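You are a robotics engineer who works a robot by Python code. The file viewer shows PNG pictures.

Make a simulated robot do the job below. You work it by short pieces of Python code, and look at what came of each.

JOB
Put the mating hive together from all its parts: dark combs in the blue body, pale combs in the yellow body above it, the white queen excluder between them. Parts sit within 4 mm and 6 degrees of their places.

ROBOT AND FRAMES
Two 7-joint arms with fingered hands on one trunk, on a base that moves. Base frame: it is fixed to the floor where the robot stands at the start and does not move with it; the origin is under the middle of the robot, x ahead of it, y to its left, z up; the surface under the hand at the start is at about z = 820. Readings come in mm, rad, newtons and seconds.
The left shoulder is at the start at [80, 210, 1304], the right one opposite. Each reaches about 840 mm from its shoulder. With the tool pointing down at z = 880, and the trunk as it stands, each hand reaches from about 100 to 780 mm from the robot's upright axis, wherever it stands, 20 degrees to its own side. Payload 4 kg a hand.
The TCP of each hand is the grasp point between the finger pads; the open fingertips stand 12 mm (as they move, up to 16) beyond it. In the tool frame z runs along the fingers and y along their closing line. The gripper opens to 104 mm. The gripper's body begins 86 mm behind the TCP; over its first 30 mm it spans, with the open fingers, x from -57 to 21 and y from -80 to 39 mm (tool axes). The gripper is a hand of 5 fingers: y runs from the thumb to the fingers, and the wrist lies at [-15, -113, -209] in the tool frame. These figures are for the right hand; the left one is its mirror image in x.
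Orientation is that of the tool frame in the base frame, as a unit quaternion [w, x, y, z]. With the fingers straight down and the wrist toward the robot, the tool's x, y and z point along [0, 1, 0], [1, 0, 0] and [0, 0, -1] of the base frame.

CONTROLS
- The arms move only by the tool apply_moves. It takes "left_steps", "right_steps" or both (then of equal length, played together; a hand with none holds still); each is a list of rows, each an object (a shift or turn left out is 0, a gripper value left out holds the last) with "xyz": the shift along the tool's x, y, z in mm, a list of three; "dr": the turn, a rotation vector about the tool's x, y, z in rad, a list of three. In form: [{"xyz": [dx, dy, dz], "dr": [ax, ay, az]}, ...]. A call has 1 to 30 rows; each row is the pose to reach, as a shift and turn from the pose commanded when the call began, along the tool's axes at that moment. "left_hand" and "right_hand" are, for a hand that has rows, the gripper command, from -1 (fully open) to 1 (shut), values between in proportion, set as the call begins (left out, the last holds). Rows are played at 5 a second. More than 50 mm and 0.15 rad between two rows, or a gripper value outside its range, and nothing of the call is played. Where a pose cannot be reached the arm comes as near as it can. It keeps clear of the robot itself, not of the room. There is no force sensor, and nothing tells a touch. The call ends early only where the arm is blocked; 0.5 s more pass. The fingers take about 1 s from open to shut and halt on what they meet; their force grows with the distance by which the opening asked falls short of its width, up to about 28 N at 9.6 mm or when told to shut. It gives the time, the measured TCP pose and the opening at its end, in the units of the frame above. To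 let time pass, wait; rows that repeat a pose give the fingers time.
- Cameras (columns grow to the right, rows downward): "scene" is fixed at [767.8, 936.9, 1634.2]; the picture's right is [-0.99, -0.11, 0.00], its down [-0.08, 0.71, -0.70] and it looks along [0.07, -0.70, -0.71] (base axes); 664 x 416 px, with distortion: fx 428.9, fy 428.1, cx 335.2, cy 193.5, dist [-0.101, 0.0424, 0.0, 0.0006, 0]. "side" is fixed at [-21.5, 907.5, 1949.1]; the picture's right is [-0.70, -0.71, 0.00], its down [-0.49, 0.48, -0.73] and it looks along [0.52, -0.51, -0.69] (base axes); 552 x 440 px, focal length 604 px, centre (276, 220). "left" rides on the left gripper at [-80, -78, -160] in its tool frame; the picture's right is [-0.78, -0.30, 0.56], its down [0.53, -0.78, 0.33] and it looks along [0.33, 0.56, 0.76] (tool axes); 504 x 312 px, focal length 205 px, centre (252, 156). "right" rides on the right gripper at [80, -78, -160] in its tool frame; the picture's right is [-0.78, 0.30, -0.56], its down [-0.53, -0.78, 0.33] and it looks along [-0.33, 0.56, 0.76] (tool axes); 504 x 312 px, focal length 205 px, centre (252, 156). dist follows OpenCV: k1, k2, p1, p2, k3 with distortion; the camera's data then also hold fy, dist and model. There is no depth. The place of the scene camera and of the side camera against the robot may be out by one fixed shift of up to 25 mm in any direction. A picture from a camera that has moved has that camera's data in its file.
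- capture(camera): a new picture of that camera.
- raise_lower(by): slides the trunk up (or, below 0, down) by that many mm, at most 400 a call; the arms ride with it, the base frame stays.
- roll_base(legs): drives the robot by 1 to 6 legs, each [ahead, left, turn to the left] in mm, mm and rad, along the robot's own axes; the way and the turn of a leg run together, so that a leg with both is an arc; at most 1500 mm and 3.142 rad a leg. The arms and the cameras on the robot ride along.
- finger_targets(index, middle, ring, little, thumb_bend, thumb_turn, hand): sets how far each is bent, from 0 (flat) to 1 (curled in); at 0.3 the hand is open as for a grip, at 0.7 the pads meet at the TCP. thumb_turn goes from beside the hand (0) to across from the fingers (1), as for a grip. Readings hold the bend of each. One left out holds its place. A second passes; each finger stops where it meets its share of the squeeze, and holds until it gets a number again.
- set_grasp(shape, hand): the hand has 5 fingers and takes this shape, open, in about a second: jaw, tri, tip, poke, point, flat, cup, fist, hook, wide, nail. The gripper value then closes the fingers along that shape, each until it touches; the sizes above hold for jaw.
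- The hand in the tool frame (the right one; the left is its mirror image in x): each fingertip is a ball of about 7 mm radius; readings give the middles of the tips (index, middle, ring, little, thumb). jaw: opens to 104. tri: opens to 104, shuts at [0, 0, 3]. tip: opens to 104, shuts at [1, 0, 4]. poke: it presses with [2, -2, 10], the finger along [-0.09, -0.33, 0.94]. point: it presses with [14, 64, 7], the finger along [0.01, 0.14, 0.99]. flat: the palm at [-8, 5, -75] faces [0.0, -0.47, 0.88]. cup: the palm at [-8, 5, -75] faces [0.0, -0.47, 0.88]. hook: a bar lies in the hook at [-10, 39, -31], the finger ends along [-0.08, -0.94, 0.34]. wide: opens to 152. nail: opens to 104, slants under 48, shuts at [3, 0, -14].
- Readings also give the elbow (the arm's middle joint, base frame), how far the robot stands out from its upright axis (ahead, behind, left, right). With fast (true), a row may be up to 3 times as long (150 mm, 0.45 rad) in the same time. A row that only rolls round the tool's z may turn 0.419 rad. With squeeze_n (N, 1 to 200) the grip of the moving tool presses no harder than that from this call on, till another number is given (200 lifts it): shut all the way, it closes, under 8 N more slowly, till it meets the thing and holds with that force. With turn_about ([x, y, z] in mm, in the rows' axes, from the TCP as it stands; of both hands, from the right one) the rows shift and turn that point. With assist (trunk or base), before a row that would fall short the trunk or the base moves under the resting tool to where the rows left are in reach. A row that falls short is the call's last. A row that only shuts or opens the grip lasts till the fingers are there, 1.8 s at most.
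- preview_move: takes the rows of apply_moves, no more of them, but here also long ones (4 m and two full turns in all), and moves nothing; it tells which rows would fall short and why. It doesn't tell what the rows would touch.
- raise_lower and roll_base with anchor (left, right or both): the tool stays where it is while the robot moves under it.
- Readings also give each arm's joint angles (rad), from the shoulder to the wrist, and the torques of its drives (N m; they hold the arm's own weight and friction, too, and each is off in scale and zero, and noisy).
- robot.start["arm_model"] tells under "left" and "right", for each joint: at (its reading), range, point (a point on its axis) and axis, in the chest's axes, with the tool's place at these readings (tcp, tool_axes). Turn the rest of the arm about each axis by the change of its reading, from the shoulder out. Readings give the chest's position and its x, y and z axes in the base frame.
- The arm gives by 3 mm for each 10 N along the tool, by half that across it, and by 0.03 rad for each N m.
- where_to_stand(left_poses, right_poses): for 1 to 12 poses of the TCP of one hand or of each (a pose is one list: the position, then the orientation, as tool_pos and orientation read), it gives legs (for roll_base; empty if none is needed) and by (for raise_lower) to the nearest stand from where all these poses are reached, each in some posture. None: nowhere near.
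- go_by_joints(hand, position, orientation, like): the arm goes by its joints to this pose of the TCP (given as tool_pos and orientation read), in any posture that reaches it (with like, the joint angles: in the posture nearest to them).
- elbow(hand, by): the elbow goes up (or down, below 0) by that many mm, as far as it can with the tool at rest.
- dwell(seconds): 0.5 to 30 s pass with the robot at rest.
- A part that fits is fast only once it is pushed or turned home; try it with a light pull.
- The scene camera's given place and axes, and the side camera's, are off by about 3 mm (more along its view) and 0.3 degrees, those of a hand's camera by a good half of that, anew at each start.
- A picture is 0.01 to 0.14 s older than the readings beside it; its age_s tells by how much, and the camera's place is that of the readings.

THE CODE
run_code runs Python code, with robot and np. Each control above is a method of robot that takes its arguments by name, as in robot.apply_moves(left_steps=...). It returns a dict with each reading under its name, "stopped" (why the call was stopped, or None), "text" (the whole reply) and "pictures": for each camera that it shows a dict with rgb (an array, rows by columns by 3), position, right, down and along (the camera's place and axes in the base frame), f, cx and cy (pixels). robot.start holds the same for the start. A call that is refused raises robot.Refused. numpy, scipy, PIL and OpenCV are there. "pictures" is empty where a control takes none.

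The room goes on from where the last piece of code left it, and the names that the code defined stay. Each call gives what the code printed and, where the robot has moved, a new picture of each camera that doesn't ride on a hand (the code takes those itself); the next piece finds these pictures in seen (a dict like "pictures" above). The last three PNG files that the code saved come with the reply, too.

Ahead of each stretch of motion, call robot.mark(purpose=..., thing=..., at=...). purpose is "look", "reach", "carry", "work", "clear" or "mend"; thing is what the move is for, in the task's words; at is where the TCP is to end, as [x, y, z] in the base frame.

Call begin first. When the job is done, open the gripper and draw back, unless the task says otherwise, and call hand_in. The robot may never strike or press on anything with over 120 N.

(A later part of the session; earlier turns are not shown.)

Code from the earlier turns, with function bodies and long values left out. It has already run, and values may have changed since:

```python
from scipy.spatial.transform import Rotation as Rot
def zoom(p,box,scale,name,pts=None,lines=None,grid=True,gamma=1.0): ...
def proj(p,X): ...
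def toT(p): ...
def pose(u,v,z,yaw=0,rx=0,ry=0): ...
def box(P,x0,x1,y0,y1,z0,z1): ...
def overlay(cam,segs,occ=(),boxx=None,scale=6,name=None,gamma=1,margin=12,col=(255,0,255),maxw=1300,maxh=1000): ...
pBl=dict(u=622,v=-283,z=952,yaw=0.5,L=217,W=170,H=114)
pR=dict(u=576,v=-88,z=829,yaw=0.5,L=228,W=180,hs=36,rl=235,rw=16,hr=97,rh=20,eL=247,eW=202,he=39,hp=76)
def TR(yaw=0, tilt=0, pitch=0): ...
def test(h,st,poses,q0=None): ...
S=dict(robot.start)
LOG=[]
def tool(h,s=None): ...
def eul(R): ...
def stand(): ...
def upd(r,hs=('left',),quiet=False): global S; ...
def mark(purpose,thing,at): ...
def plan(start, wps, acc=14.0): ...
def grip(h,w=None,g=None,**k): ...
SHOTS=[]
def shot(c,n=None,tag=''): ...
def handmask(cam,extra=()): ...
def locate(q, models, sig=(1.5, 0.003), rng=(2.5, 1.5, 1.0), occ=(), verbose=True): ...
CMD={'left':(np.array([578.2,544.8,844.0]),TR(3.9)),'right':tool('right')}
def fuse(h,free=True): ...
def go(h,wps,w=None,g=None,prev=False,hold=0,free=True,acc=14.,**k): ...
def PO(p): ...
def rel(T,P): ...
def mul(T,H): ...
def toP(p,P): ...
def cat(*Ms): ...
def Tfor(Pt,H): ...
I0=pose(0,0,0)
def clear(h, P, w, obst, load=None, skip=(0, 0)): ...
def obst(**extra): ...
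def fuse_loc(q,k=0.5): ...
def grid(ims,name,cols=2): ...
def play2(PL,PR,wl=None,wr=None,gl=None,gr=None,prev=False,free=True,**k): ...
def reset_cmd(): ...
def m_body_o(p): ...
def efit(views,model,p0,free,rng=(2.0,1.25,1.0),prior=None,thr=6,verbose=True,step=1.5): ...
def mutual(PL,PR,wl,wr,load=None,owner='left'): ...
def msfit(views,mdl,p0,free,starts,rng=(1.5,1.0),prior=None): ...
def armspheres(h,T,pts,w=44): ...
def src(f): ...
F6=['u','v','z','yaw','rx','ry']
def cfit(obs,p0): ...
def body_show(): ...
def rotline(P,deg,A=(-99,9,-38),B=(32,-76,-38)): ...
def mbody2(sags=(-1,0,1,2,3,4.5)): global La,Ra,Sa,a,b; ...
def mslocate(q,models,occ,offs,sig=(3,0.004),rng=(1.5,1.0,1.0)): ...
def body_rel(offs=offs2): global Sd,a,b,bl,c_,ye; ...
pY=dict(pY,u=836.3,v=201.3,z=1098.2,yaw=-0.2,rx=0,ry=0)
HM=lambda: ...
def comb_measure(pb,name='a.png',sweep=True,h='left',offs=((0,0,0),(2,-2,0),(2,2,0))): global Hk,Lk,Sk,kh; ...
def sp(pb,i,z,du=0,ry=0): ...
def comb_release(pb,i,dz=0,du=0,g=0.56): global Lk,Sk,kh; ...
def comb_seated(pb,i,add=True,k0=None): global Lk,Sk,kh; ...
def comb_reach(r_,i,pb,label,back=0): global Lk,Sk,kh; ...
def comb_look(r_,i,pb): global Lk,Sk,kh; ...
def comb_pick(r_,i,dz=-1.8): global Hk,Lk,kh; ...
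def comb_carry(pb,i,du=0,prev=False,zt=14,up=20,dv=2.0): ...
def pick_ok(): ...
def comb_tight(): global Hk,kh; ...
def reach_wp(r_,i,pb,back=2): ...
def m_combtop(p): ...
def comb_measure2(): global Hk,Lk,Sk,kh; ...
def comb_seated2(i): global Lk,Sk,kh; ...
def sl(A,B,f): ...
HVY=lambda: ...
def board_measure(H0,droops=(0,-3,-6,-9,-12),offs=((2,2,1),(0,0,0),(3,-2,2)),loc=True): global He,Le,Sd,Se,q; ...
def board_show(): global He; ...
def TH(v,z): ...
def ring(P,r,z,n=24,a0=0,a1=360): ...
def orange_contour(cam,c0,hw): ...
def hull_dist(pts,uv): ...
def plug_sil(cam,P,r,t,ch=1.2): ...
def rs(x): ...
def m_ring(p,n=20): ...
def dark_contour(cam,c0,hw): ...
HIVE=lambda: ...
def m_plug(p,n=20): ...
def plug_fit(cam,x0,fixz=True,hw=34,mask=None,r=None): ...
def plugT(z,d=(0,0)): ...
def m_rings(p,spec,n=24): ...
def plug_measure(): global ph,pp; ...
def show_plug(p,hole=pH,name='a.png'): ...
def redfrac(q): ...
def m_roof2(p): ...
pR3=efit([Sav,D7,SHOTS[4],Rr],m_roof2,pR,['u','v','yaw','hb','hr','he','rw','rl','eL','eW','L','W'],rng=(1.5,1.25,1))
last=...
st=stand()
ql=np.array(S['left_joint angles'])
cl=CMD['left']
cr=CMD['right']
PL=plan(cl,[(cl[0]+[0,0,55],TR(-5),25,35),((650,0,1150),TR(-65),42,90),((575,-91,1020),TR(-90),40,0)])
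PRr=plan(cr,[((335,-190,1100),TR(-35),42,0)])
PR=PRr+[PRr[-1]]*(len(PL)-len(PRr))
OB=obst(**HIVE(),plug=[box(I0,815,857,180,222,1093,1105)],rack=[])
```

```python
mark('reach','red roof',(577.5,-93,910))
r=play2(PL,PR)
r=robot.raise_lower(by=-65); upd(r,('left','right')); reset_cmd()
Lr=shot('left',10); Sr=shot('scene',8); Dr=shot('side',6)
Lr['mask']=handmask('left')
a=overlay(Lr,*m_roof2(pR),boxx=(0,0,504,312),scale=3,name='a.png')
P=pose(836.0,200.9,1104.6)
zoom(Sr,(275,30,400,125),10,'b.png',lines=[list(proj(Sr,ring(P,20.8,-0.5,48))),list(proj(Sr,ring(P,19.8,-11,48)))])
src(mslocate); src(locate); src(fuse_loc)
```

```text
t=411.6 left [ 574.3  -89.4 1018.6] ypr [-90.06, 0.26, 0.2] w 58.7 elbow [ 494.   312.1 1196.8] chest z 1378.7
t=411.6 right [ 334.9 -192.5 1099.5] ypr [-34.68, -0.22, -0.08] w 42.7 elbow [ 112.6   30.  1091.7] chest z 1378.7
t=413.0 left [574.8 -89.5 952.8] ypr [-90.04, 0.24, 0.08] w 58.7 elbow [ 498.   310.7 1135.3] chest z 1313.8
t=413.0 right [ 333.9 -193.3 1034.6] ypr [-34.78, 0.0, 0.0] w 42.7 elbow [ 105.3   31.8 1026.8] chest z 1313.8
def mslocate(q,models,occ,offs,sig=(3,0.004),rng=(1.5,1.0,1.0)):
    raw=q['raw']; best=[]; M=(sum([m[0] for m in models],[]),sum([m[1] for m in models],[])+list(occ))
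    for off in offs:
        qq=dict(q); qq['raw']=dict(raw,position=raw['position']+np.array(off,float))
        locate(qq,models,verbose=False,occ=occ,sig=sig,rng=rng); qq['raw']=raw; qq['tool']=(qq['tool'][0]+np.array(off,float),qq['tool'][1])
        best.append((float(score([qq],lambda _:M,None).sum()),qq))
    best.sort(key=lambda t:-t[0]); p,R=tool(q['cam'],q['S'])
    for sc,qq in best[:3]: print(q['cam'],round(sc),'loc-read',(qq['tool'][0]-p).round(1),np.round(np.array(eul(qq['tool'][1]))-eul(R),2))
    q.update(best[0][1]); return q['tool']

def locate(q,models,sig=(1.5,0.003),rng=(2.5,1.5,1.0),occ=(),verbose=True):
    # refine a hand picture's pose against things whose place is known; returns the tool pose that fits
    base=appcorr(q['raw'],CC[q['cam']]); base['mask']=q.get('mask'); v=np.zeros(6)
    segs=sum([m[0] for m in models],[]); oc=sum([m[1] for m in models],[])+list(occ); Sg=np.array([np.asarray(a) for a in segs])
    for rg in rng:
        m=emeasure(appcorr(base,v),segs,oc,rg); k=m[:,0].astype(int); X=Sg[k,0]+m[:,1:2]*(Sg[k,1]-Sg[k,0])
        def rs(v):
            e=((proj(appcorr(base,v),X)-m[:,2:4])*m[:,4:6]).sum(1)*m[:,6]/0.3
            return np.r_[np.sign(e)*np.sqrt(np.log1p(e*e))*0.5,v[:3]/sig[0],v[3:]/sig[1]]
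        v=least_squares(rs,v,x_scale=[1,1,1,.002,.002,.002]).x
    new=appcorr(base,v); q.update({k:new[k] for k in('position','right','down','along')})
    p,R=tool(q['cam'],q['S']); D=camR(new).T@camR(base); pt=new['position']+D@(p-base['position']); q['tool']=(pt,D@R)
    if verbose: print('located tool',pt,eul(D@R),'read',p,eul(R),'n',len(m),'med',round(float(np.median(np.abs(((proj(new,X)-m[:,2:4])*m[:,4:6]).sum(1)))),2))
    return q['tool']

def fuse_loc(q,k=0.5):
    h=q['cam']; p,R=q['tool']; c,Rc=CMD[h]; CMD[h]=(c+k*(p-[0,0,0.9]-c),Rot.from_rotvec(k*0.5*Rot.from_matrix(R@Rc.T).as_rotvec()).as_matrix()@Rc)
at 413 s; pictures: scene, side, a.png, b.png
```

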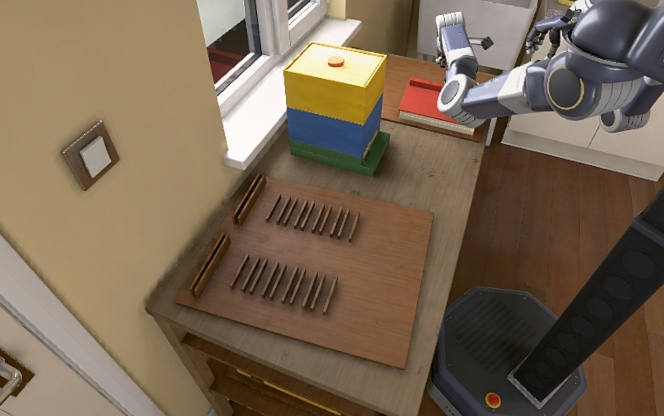

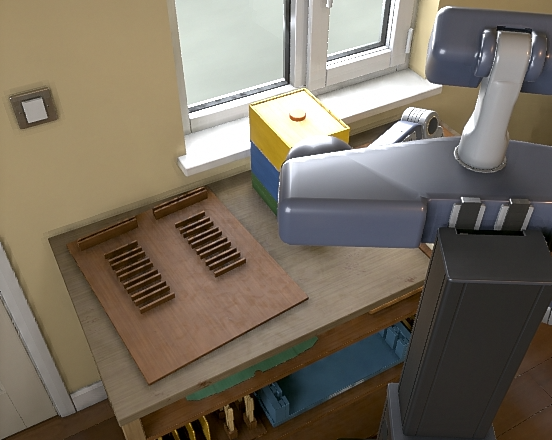

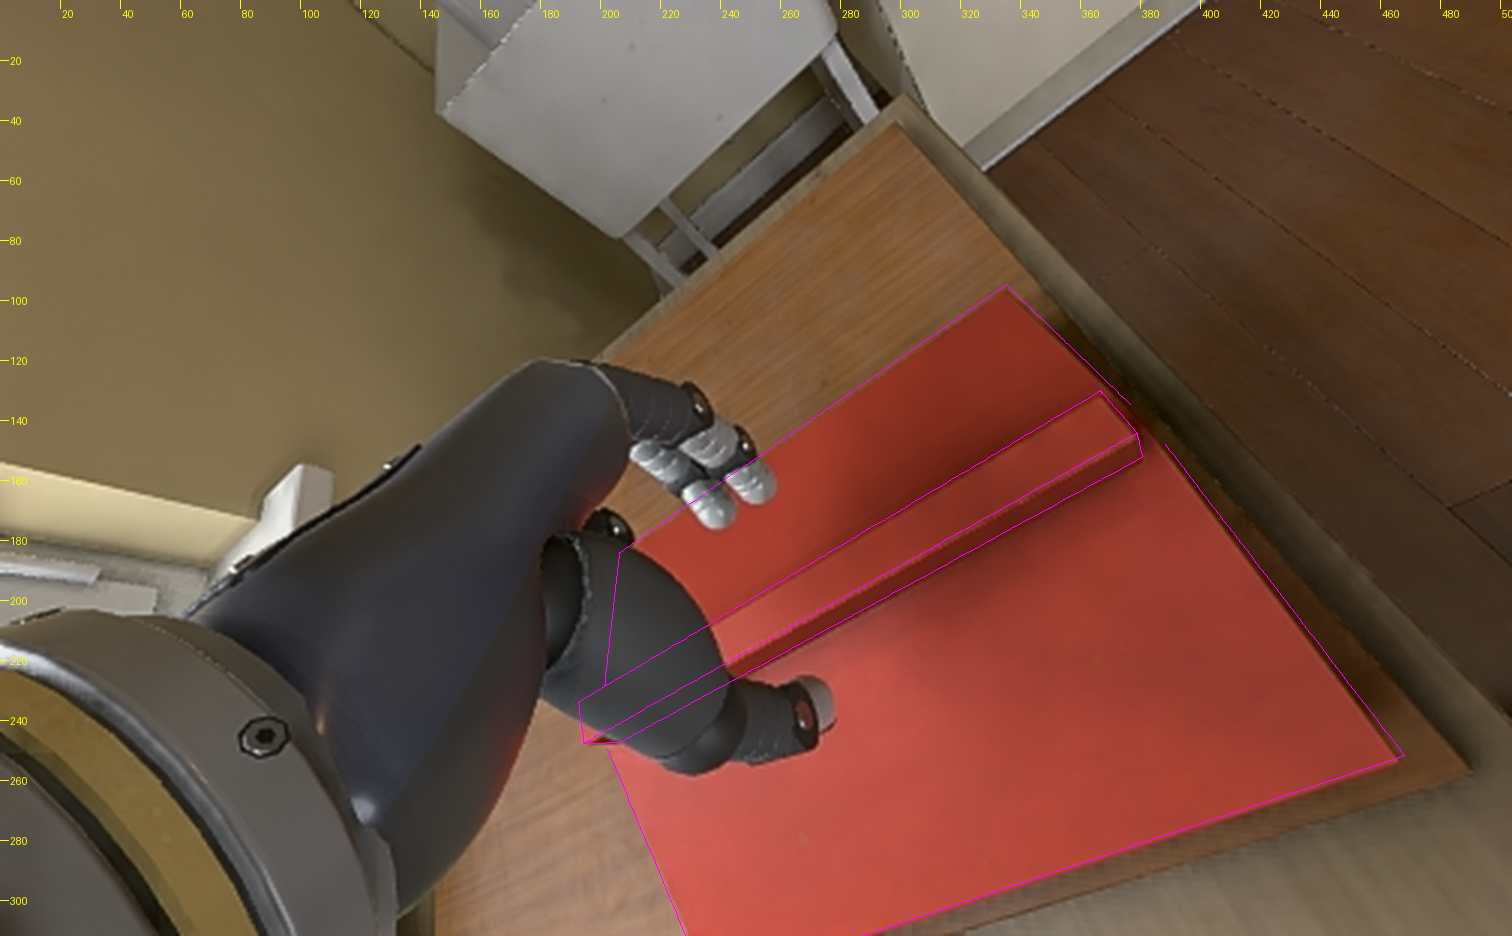

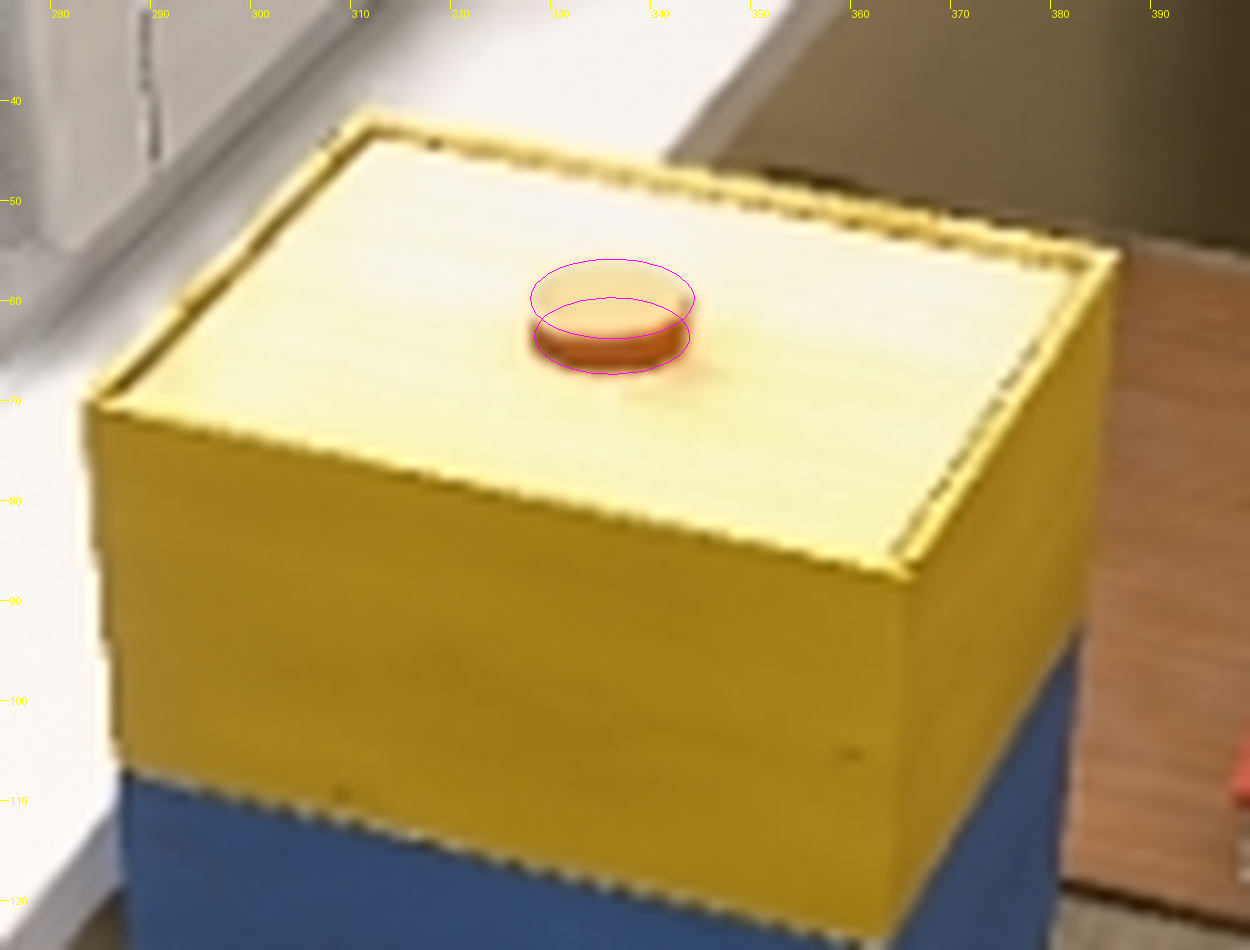

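```python
mslocate(Lr,[m_roof2(pR)],[],((0,0,0),(1.5,-2,1.5)),sig=(2,0.002),rng=(2.5,1.5,1))
print(Lr['tool'][0],eul(Lr['tool'][1]))
pRl=efit([Lr],m_roof2,pR,['hr','hb','he','rl','eL','eW','rw'],rng=(1.5,1,1))
overlay(Lr,*m_roof2(pR),boxx=(180,80,480,312),scale=5,name='a.png',gamma=.8)
print(S['left_joint torques'],S['left_fingertips'])
```

```text
left 438 loc-read [-1.2 -0.7  1.7] [0.1 0.  0.1]
left 438 loc-read [-1.2 -0.7  1.7] [0.1 0.  0.1]
[573.5 -90.2 954.5] [-89.89, 0.24, 0.15]
{'hr': 90.78, 'hb': 70.36, 'he': 36.5, 'rl': 233.65, 'eL': 247.51, 'eW': 204.08, 'rw': 17.47} [(528, 0.06)]
[0.42, 14.45, 3.1, 7.2, 0.17, 0.71, 0.03] [[-8.9, 35.8, 3.2], [9.2, 36.2, 4.0], [25.0, -7.1, -56.3], [36.1, -8.0, -62.8], [-0.3, -37.3, 2.3]]
at 413 s; pictures: a.png
```

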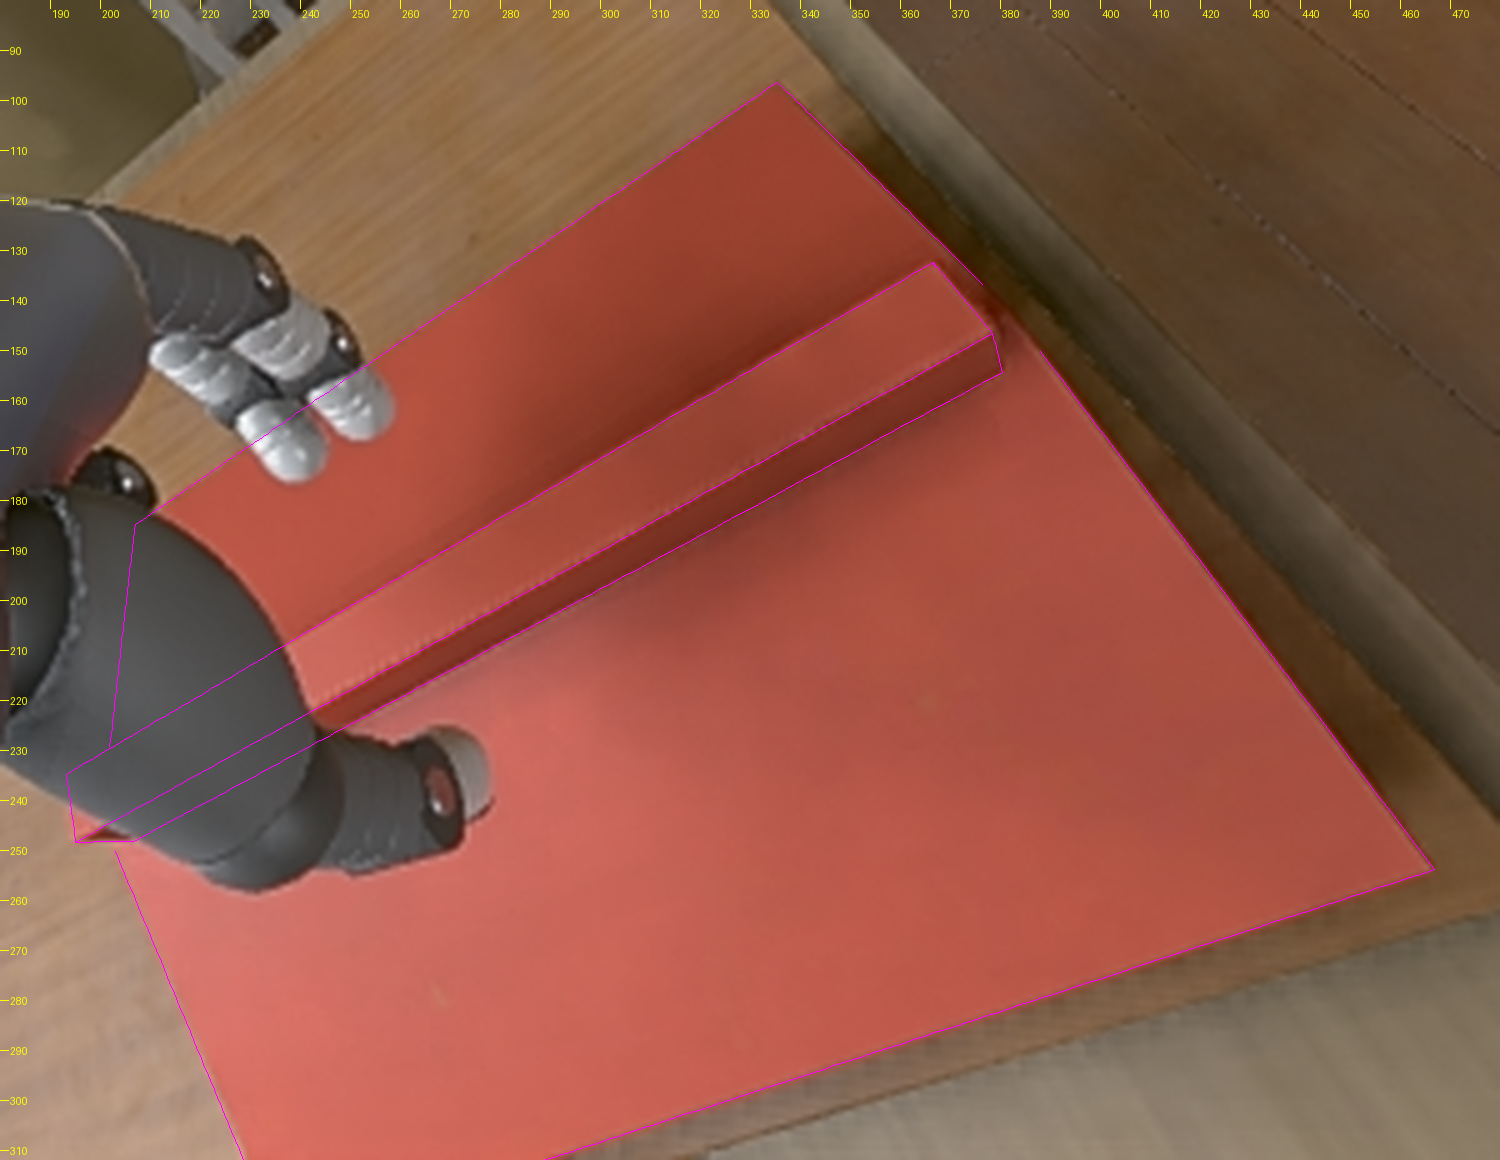

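```python
print(CMD['left'][0])
r=go('left',[((575.8,-92.4,935),TR(-90.3),25,10),((575.8,-92.4,913),TR(-90.3),14,0)],w=36)
tqA=np.array(S['left_joint torques']); print(tqA)
Lr=shot('left',10); Lr['mask']=handmask('left')
mslocate(Lr,[m_roof2(pR)],[],((-1,-0.7,1.7),),sig=(2,0.002),rng=(2.5,1.5,1)); print(Lr['tool'][0],eul(Lr['tool'][1]))
overlay(Lr,*m_roof2(pR),boxx=(180,80,480,312),scale=5,name='a.png',gamma=.8)
```

```text
[574.8 -89.5 952.8]
t=414.3 left [575.3 -89.2 913.1] ypr [-90.04, 0.24, 0.08] w 35.3 elbow [ 488.8  305.6 1128.5] chest z 1313.8
[-0.2 14.9  2.6  7.   0.2  0.8  0. ]
left 409 loc-read [-2.   1.   0.5] [0.1 0.1 0. ]
[573.3 -88.1 913.6] [-89.98, 0.31, 0.09]
at 414 s; pictures: scene, side, a.png
```

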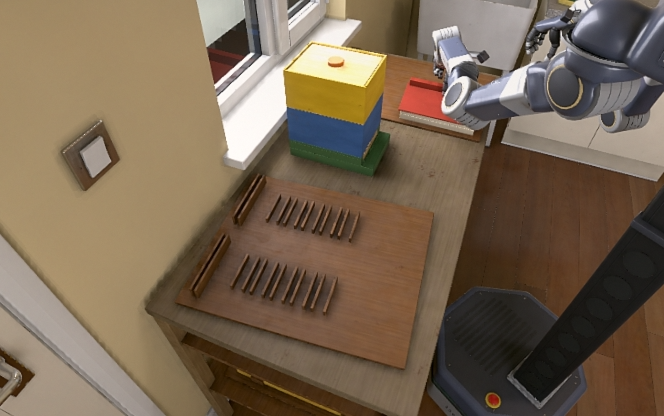

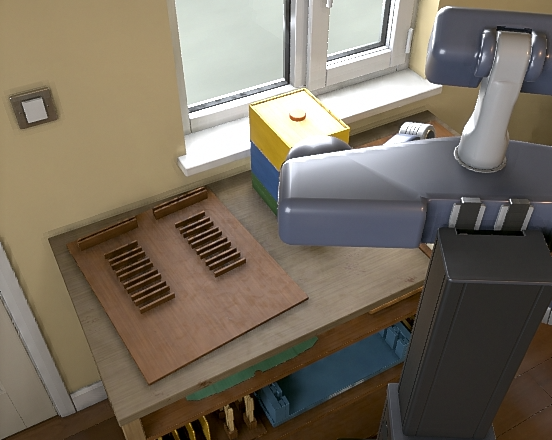

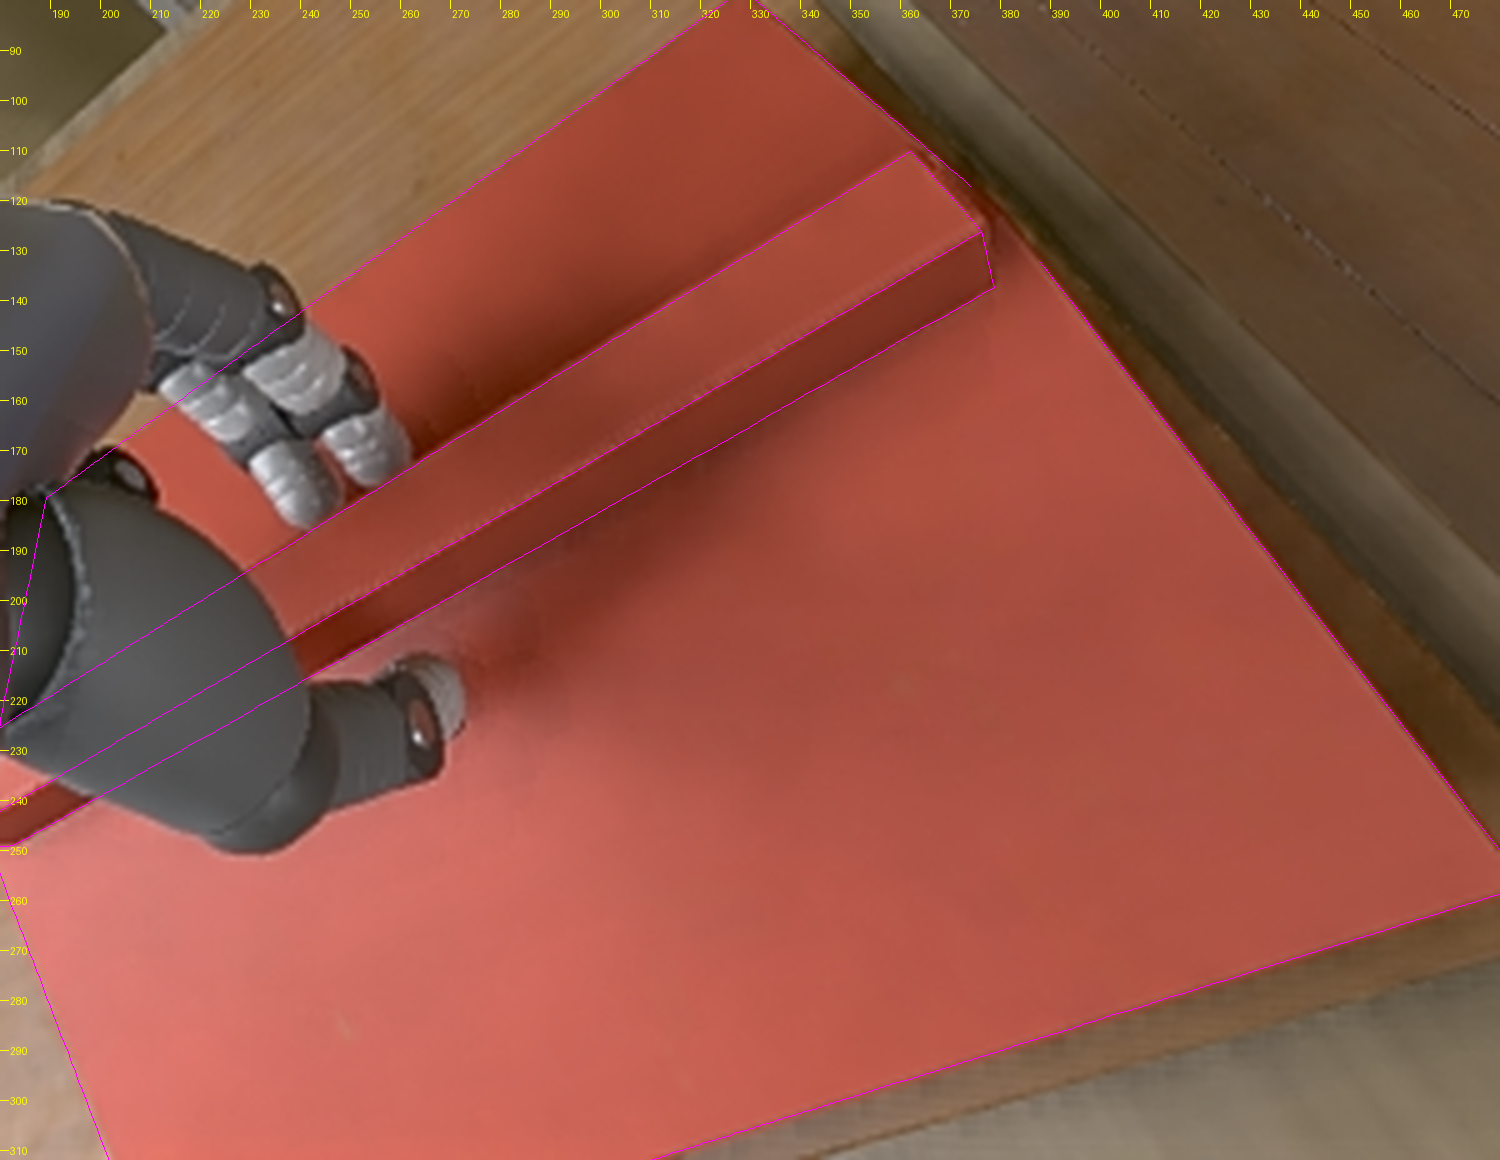

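```python
p,R=CMD['left']; print(p)
r=go('left',[(p+[1.0,-4.0,0],R,10,0)])
grip('left',g=1.0,squeeze_n=19)
tqB=np.array(S['left_joint torques']); print(tqB-tqA)
Lr=shot('left',10); Lr['mask']=handmask('left')
mslocate(Lr,[m_roof2(pR)],[],((-1,-0.7,1.7),),sig=(2,0.004),rng=(2.5,1.5,1)); print(Lr['tool'][0],eul(Lr['tool'][1]))
overlay(Lr,*m_roof2(pR),boxx=(180,80,480,312),scale=5,name='a.png',gamma=.8)
```

```text
[575.5 -90.8 913. ]
t=415.8 left [575.8 -94.2 913.3] ypr [-90.04, 0.24, 0.08] w 37.0 elbow [ 484.4  306.3 1128.6] chest z 1313.8
t=418.1 left [575.6 -93.9 913. ] ypr [-90.04, 0.24, 0.08] w 13.6 elbow [ 485.2  307.5 1127.6] chest z 1313.8
[[-7.7, 11.9, 2.9], [8.0, 11.6, 3.2], [25.0, -6.6, -63.1], [35.8, -7.3, -68.5], [-0.1, -15.0, 2.1]]
[ 0.   0.7  0.1  0.3 -0.   0.3  0. ]
left 412 loc-read [-2.3 -0.8  0.7] [0.  0.1 0.1]
[573.2 -94.7 913.7] [-90.0, 0.3, 0.21]
at 418 s; pictures: scene, side, a.png
```

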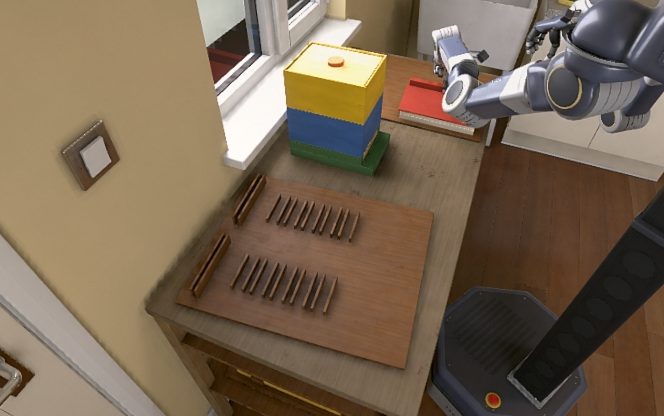

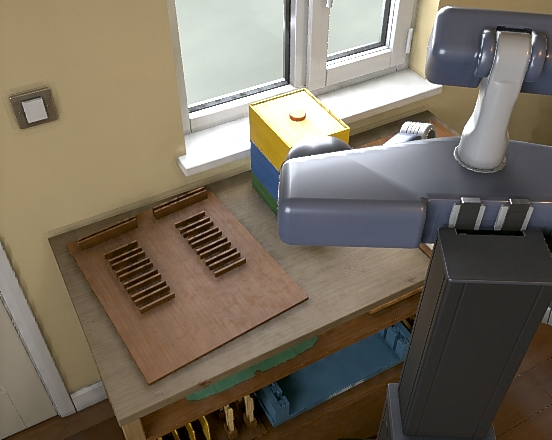

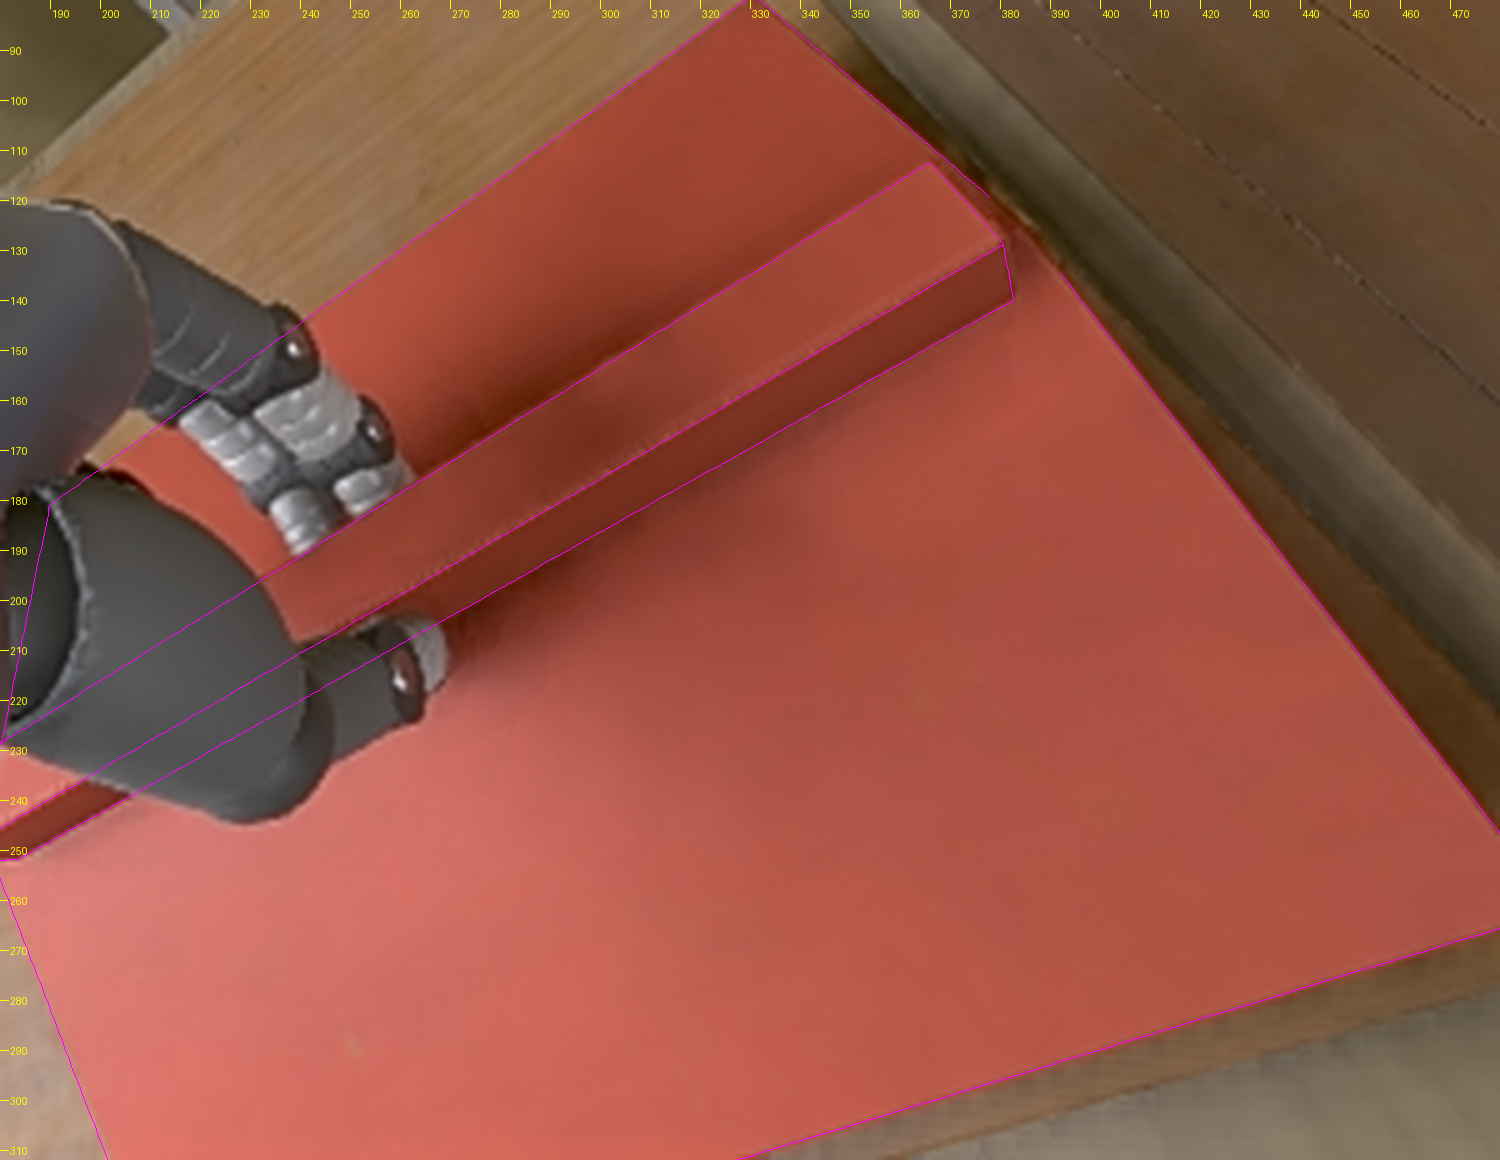

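```python
H0=rel(Lr['tool'],PO(pR)); print('in hand',H0[0])
mark('carry','red roof',(832,200,1165))
p,R=CMD['left']
r=go('left',[(p+[0,0,30],R,12,0)])
tqC=np.array(S['left_joint torques']); print(tqC-tqB,S['left_fingertips'])
def roof_inhand(q,H,rng=(6,4,2.5,1.5,1)):
    T=q.get('tool') or tool('left',q['S'])
    P=mul(T,H); d=dict(pR); d.update(toP(P))
    return efit([q],m_roof2,d,F6,rng=rng)
Lr=shot('left',10); Lr['mask']=handmask('left'); Sr=shot('scene',6)
pr=roof_inhand(Lr,H0)
grid([overlay(Lr,*m_roof2(pr),boxx=(170,60,504,312),scale=3.2,gamma=.8),overlay(Sr,*m_roof2(pr),maxw=900,maxh=800)],'a.png')
```

```text
in hand [ 4.  -1.4 84.7]
t=419.6 left [576.  -95.1 941.4] ypr [-90.04, 0.24, 0.08] w 11.9 elbow [ 494.1  302.  1137.1] chest z 1314.6
[ 0.1  2.1  1.3  1.3  0.3  0.2 -0.1] [[-8.9, 12.1, 4.1], [9.6, 11.5, 2.9], [25.6, -3.9, -65.2], [37.3, -4.5, -70.5], [-0.1, -15.4, 2.4]]
Traceback (most recent call last):
  File "code278", line 11, in <module>
    pr=roof_inhand(Lr,H0)
  File "code278", line 8, in roof_inhand
    P=mul(T,H); d=dict(pR); d.update(toP(P))
                                     ~~~^^^
TypeError: toP() missing 1 required positional argument: 'P'
at 420 s; pictures: scene, side
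```

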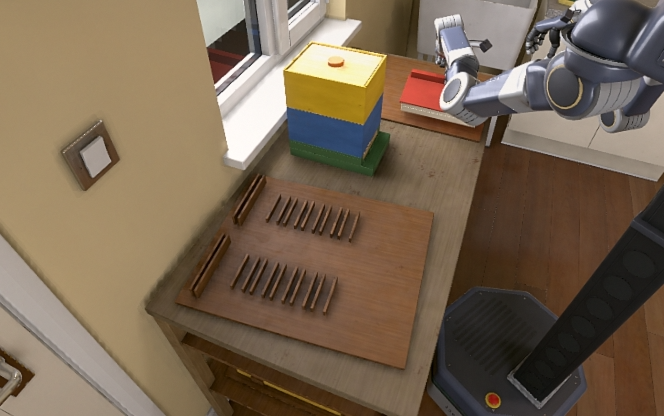

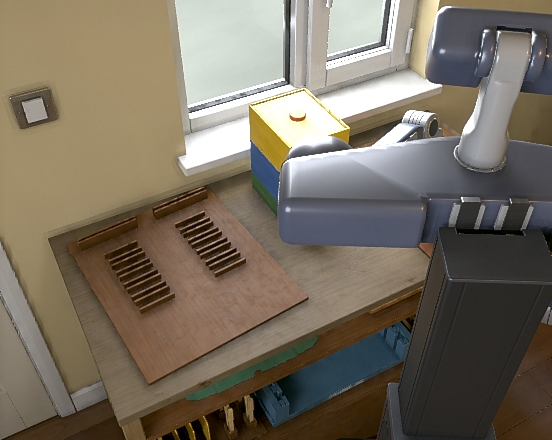

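```python
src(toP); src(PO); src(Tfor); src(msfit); print(F6)
def roof_inhand(q,H,rng=(6,4,2.5,1.5,1)):
    T=q.get('tool') or tool('left',q['S'])
    d=toP(pR,mul(T,H))
    pr=efit([q],m_roof2,d,F6,rng=rng); Hn=rel(T,PO(pr))
    rg=Hn[0]+Hn[1]@[0,0,pR['hr']]
    print('ridge top in tool',rg.round(1),'turn vs pick',np.degrees(Rot.from_matrix(H0[1].T@Hn[1]).as_rotvec()).round(2))
    return pr,Hn
print((H0[0]+H0[1]@[0,0,pR['hr']]))
pr,H1=roof_inhand(Lr,H0)
grid([overlay(Lr,*m_roof2(pr),boxx=(170,60,504,312),scale=3.2,gamma=.8),overlay(Sr,*m_roof2(pr),maxw=850,maxh=800)],'a.png')
```

```text
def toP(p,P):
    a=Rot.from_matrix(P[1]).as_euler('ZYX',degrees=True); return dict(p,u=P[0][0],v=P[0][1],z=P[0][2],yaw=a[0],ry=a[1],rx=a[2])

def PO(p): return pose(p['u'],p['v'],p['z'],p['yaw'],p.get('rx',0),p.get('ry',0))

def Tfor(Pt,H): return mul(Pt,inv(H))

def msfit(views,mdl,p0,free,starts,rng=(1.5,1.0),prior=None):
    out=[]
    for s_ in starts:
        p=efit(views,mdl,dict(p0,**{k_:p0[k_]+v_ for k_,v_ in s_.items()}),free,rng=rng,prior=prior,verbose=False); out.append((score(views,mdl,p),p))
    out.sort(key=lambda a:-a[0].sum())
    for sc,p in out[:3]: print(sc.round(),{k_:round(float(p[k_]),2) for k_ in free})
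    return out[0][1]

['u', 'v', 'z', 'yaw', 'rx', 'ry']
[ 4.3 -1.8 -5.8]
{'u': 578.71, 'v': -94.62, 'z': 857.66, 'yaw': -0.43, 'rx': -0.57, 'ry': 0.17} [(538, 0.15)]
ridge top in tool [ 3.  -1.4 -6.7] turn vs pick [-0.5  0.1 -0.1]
at 420 s; pictures: none, as the robot has not moved
```

```python
def roofT(du=0,dv=0,z=1108,H=None):
    return Tfor(pose(pY['u']+du,pY['v']+dv,z,pY['yaw']),H or H1)
Tg=roofT(z=1109); Tg=(Tg[0]-[0.5,-1.5,1.0],Tg[1]); print(Tg[0],eul(Tg[1]))
c=CMD['left']
wps=[((600,-60,1215),Tg[1],34,120),(Tg[0]+[0,0,24],Tg[1],34,22),(Tg[0],Tg[1],14,0)]
P=plan(c,wps,acc=9.)
load=[box(H1,-124,124,-102,102,30,50),box(H1,-119,119,-96,96,0,36)]
OB=obst(**HIVE(),plug=[box(I0,815,857,180,222,1093,1105)],rack=[],roof=[])
clear('left',P,14,OB,load=load)
go('left',wps,prev=True,acc=9.);
print(np.array([p[0] for p in P]).round())
```

```text
[ 832.9  201.5 1191.7] [-89.81, 0.81, 0.26]
22 rows; clearance: {('table', 'load'): (44.9, 0), ('yellow', 'load'): (9.8, 21), ('plug', 'load'): (3.0, 21), ('crown', 'load'): (14.2, 21)}
22 rows; every row is in reach
left fingertips at the last pose, as now bent (base frame): [[846.0, -40.0, 1186.0], [864.0, -46.0, 1187.0], [882.0, -35.0, 1255.0], [894.0, -37.0, 1261.0], [862.0, -17.0, 1187.0]]
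[[ 577.  -94.  950.]
 [ 578.  -92.  965.]
 [ 580.  -89.  988.]
 [ 583.  -85. 1018.]
 [ 586.  -81. 1050.]
 [ 588.  -77. 1082.]
 [ 592.  -72. 1114.]
 [ 598.  -64. 1145.]
 [ 609.  -51. 1173.]
 [ 625.  -33. 1194.]
 [ 644.  -11. 1208.]
 [ 665.   13. 1214.]
 [ 687.   37. 1215.]
 [ 708.   62. 1215.]
 [ 730.   86. 1215.]
 [ 752.  110. 1215.]
 [ 773.  134. 1216.]
 [ 795.  159. 1216.]
 [ 815.  181. 1216.]
 [ 829.  197. 1210.]
 [ 833.  201. 1198.]
 [ 833.  201. 1192.]]
at 420 s; pictures: scene, side
```

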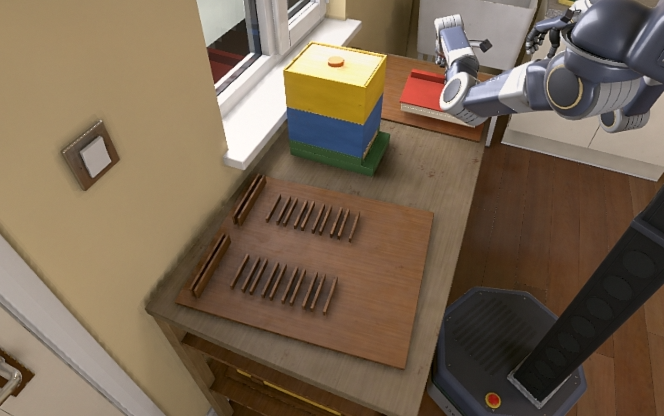

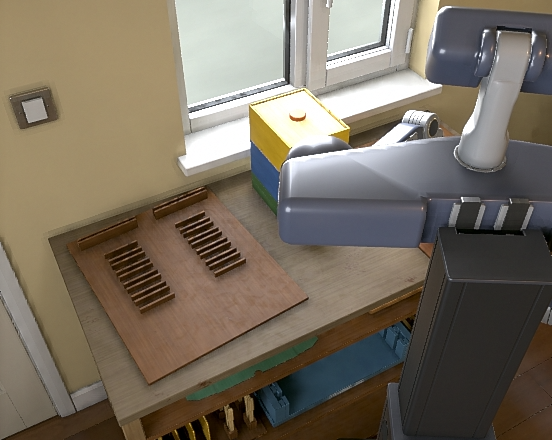

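```python
wps=[((600,-60,1218),Tg[1],34,120),(Tg[0]+[0,0,26],Tg[1],34,22),(Tg[0]+[0,0,3],Tg[1],14,0)]
mark('carry','red roof',(833,201,1168))
r=go('left',wps,acc=9.)
tqD=np.array(S['left_joint torques']); print(tqD,S['left_fingertips'])
Lr=shot('left',10); Lr['mask']=handmask('left'); Sr=shot('scene',12); Dr=shot('side',10); Rr=shot('right',8)
pr,H2=roof_inhand(Lr,H1)
M=cat(m_roof2(pr),m_body_o(pY),m_body_o(pBl))
overlay(Lr,*M,boxx=(0,0,504,312),scale=3,gamma=.8,name='a.png')
grid([overlay(Sr,*M,boxx=(265,0,410,150),scale=6.5),overlay(Dr,*M,boxx=(225,40,375,190),scale=6.3)],'b.png')
overlay(Rr,*M,boxx=(0,0,504,312),scale=3,gamma=.8,name='c.png')
```

```text
t=424.9 left [ 833.5  200.1 1191.6] ypr [-89.93, 0.73, 0.25] w 12.6 elbow [ 612.5  430.2 1251.7] chest z 1309.5
[-0.1 18.   3.7  7.1  0.8  0.8  0.2] [[-8.9, 12.1, 4.1], [9.3, 11.8, 2.8], [25.6, -3.9, -65.2], [37.3, -4.5, -70.5], [-0.1, -15.4, 2.4]]
{'u': 838.7, 'v': 202.98, 'z': 1107.83, 'yaw': -0.66, 'rx': 0.76, 'ry': 0.03} [(519, 0.13)]
ridge top in tool [ 5.2 -1.7 -6.7] turn vs pick [ 0.3  0.1 -0.5]
at 425 s; pictures: scene, side, a.png, b.png, c.png
```

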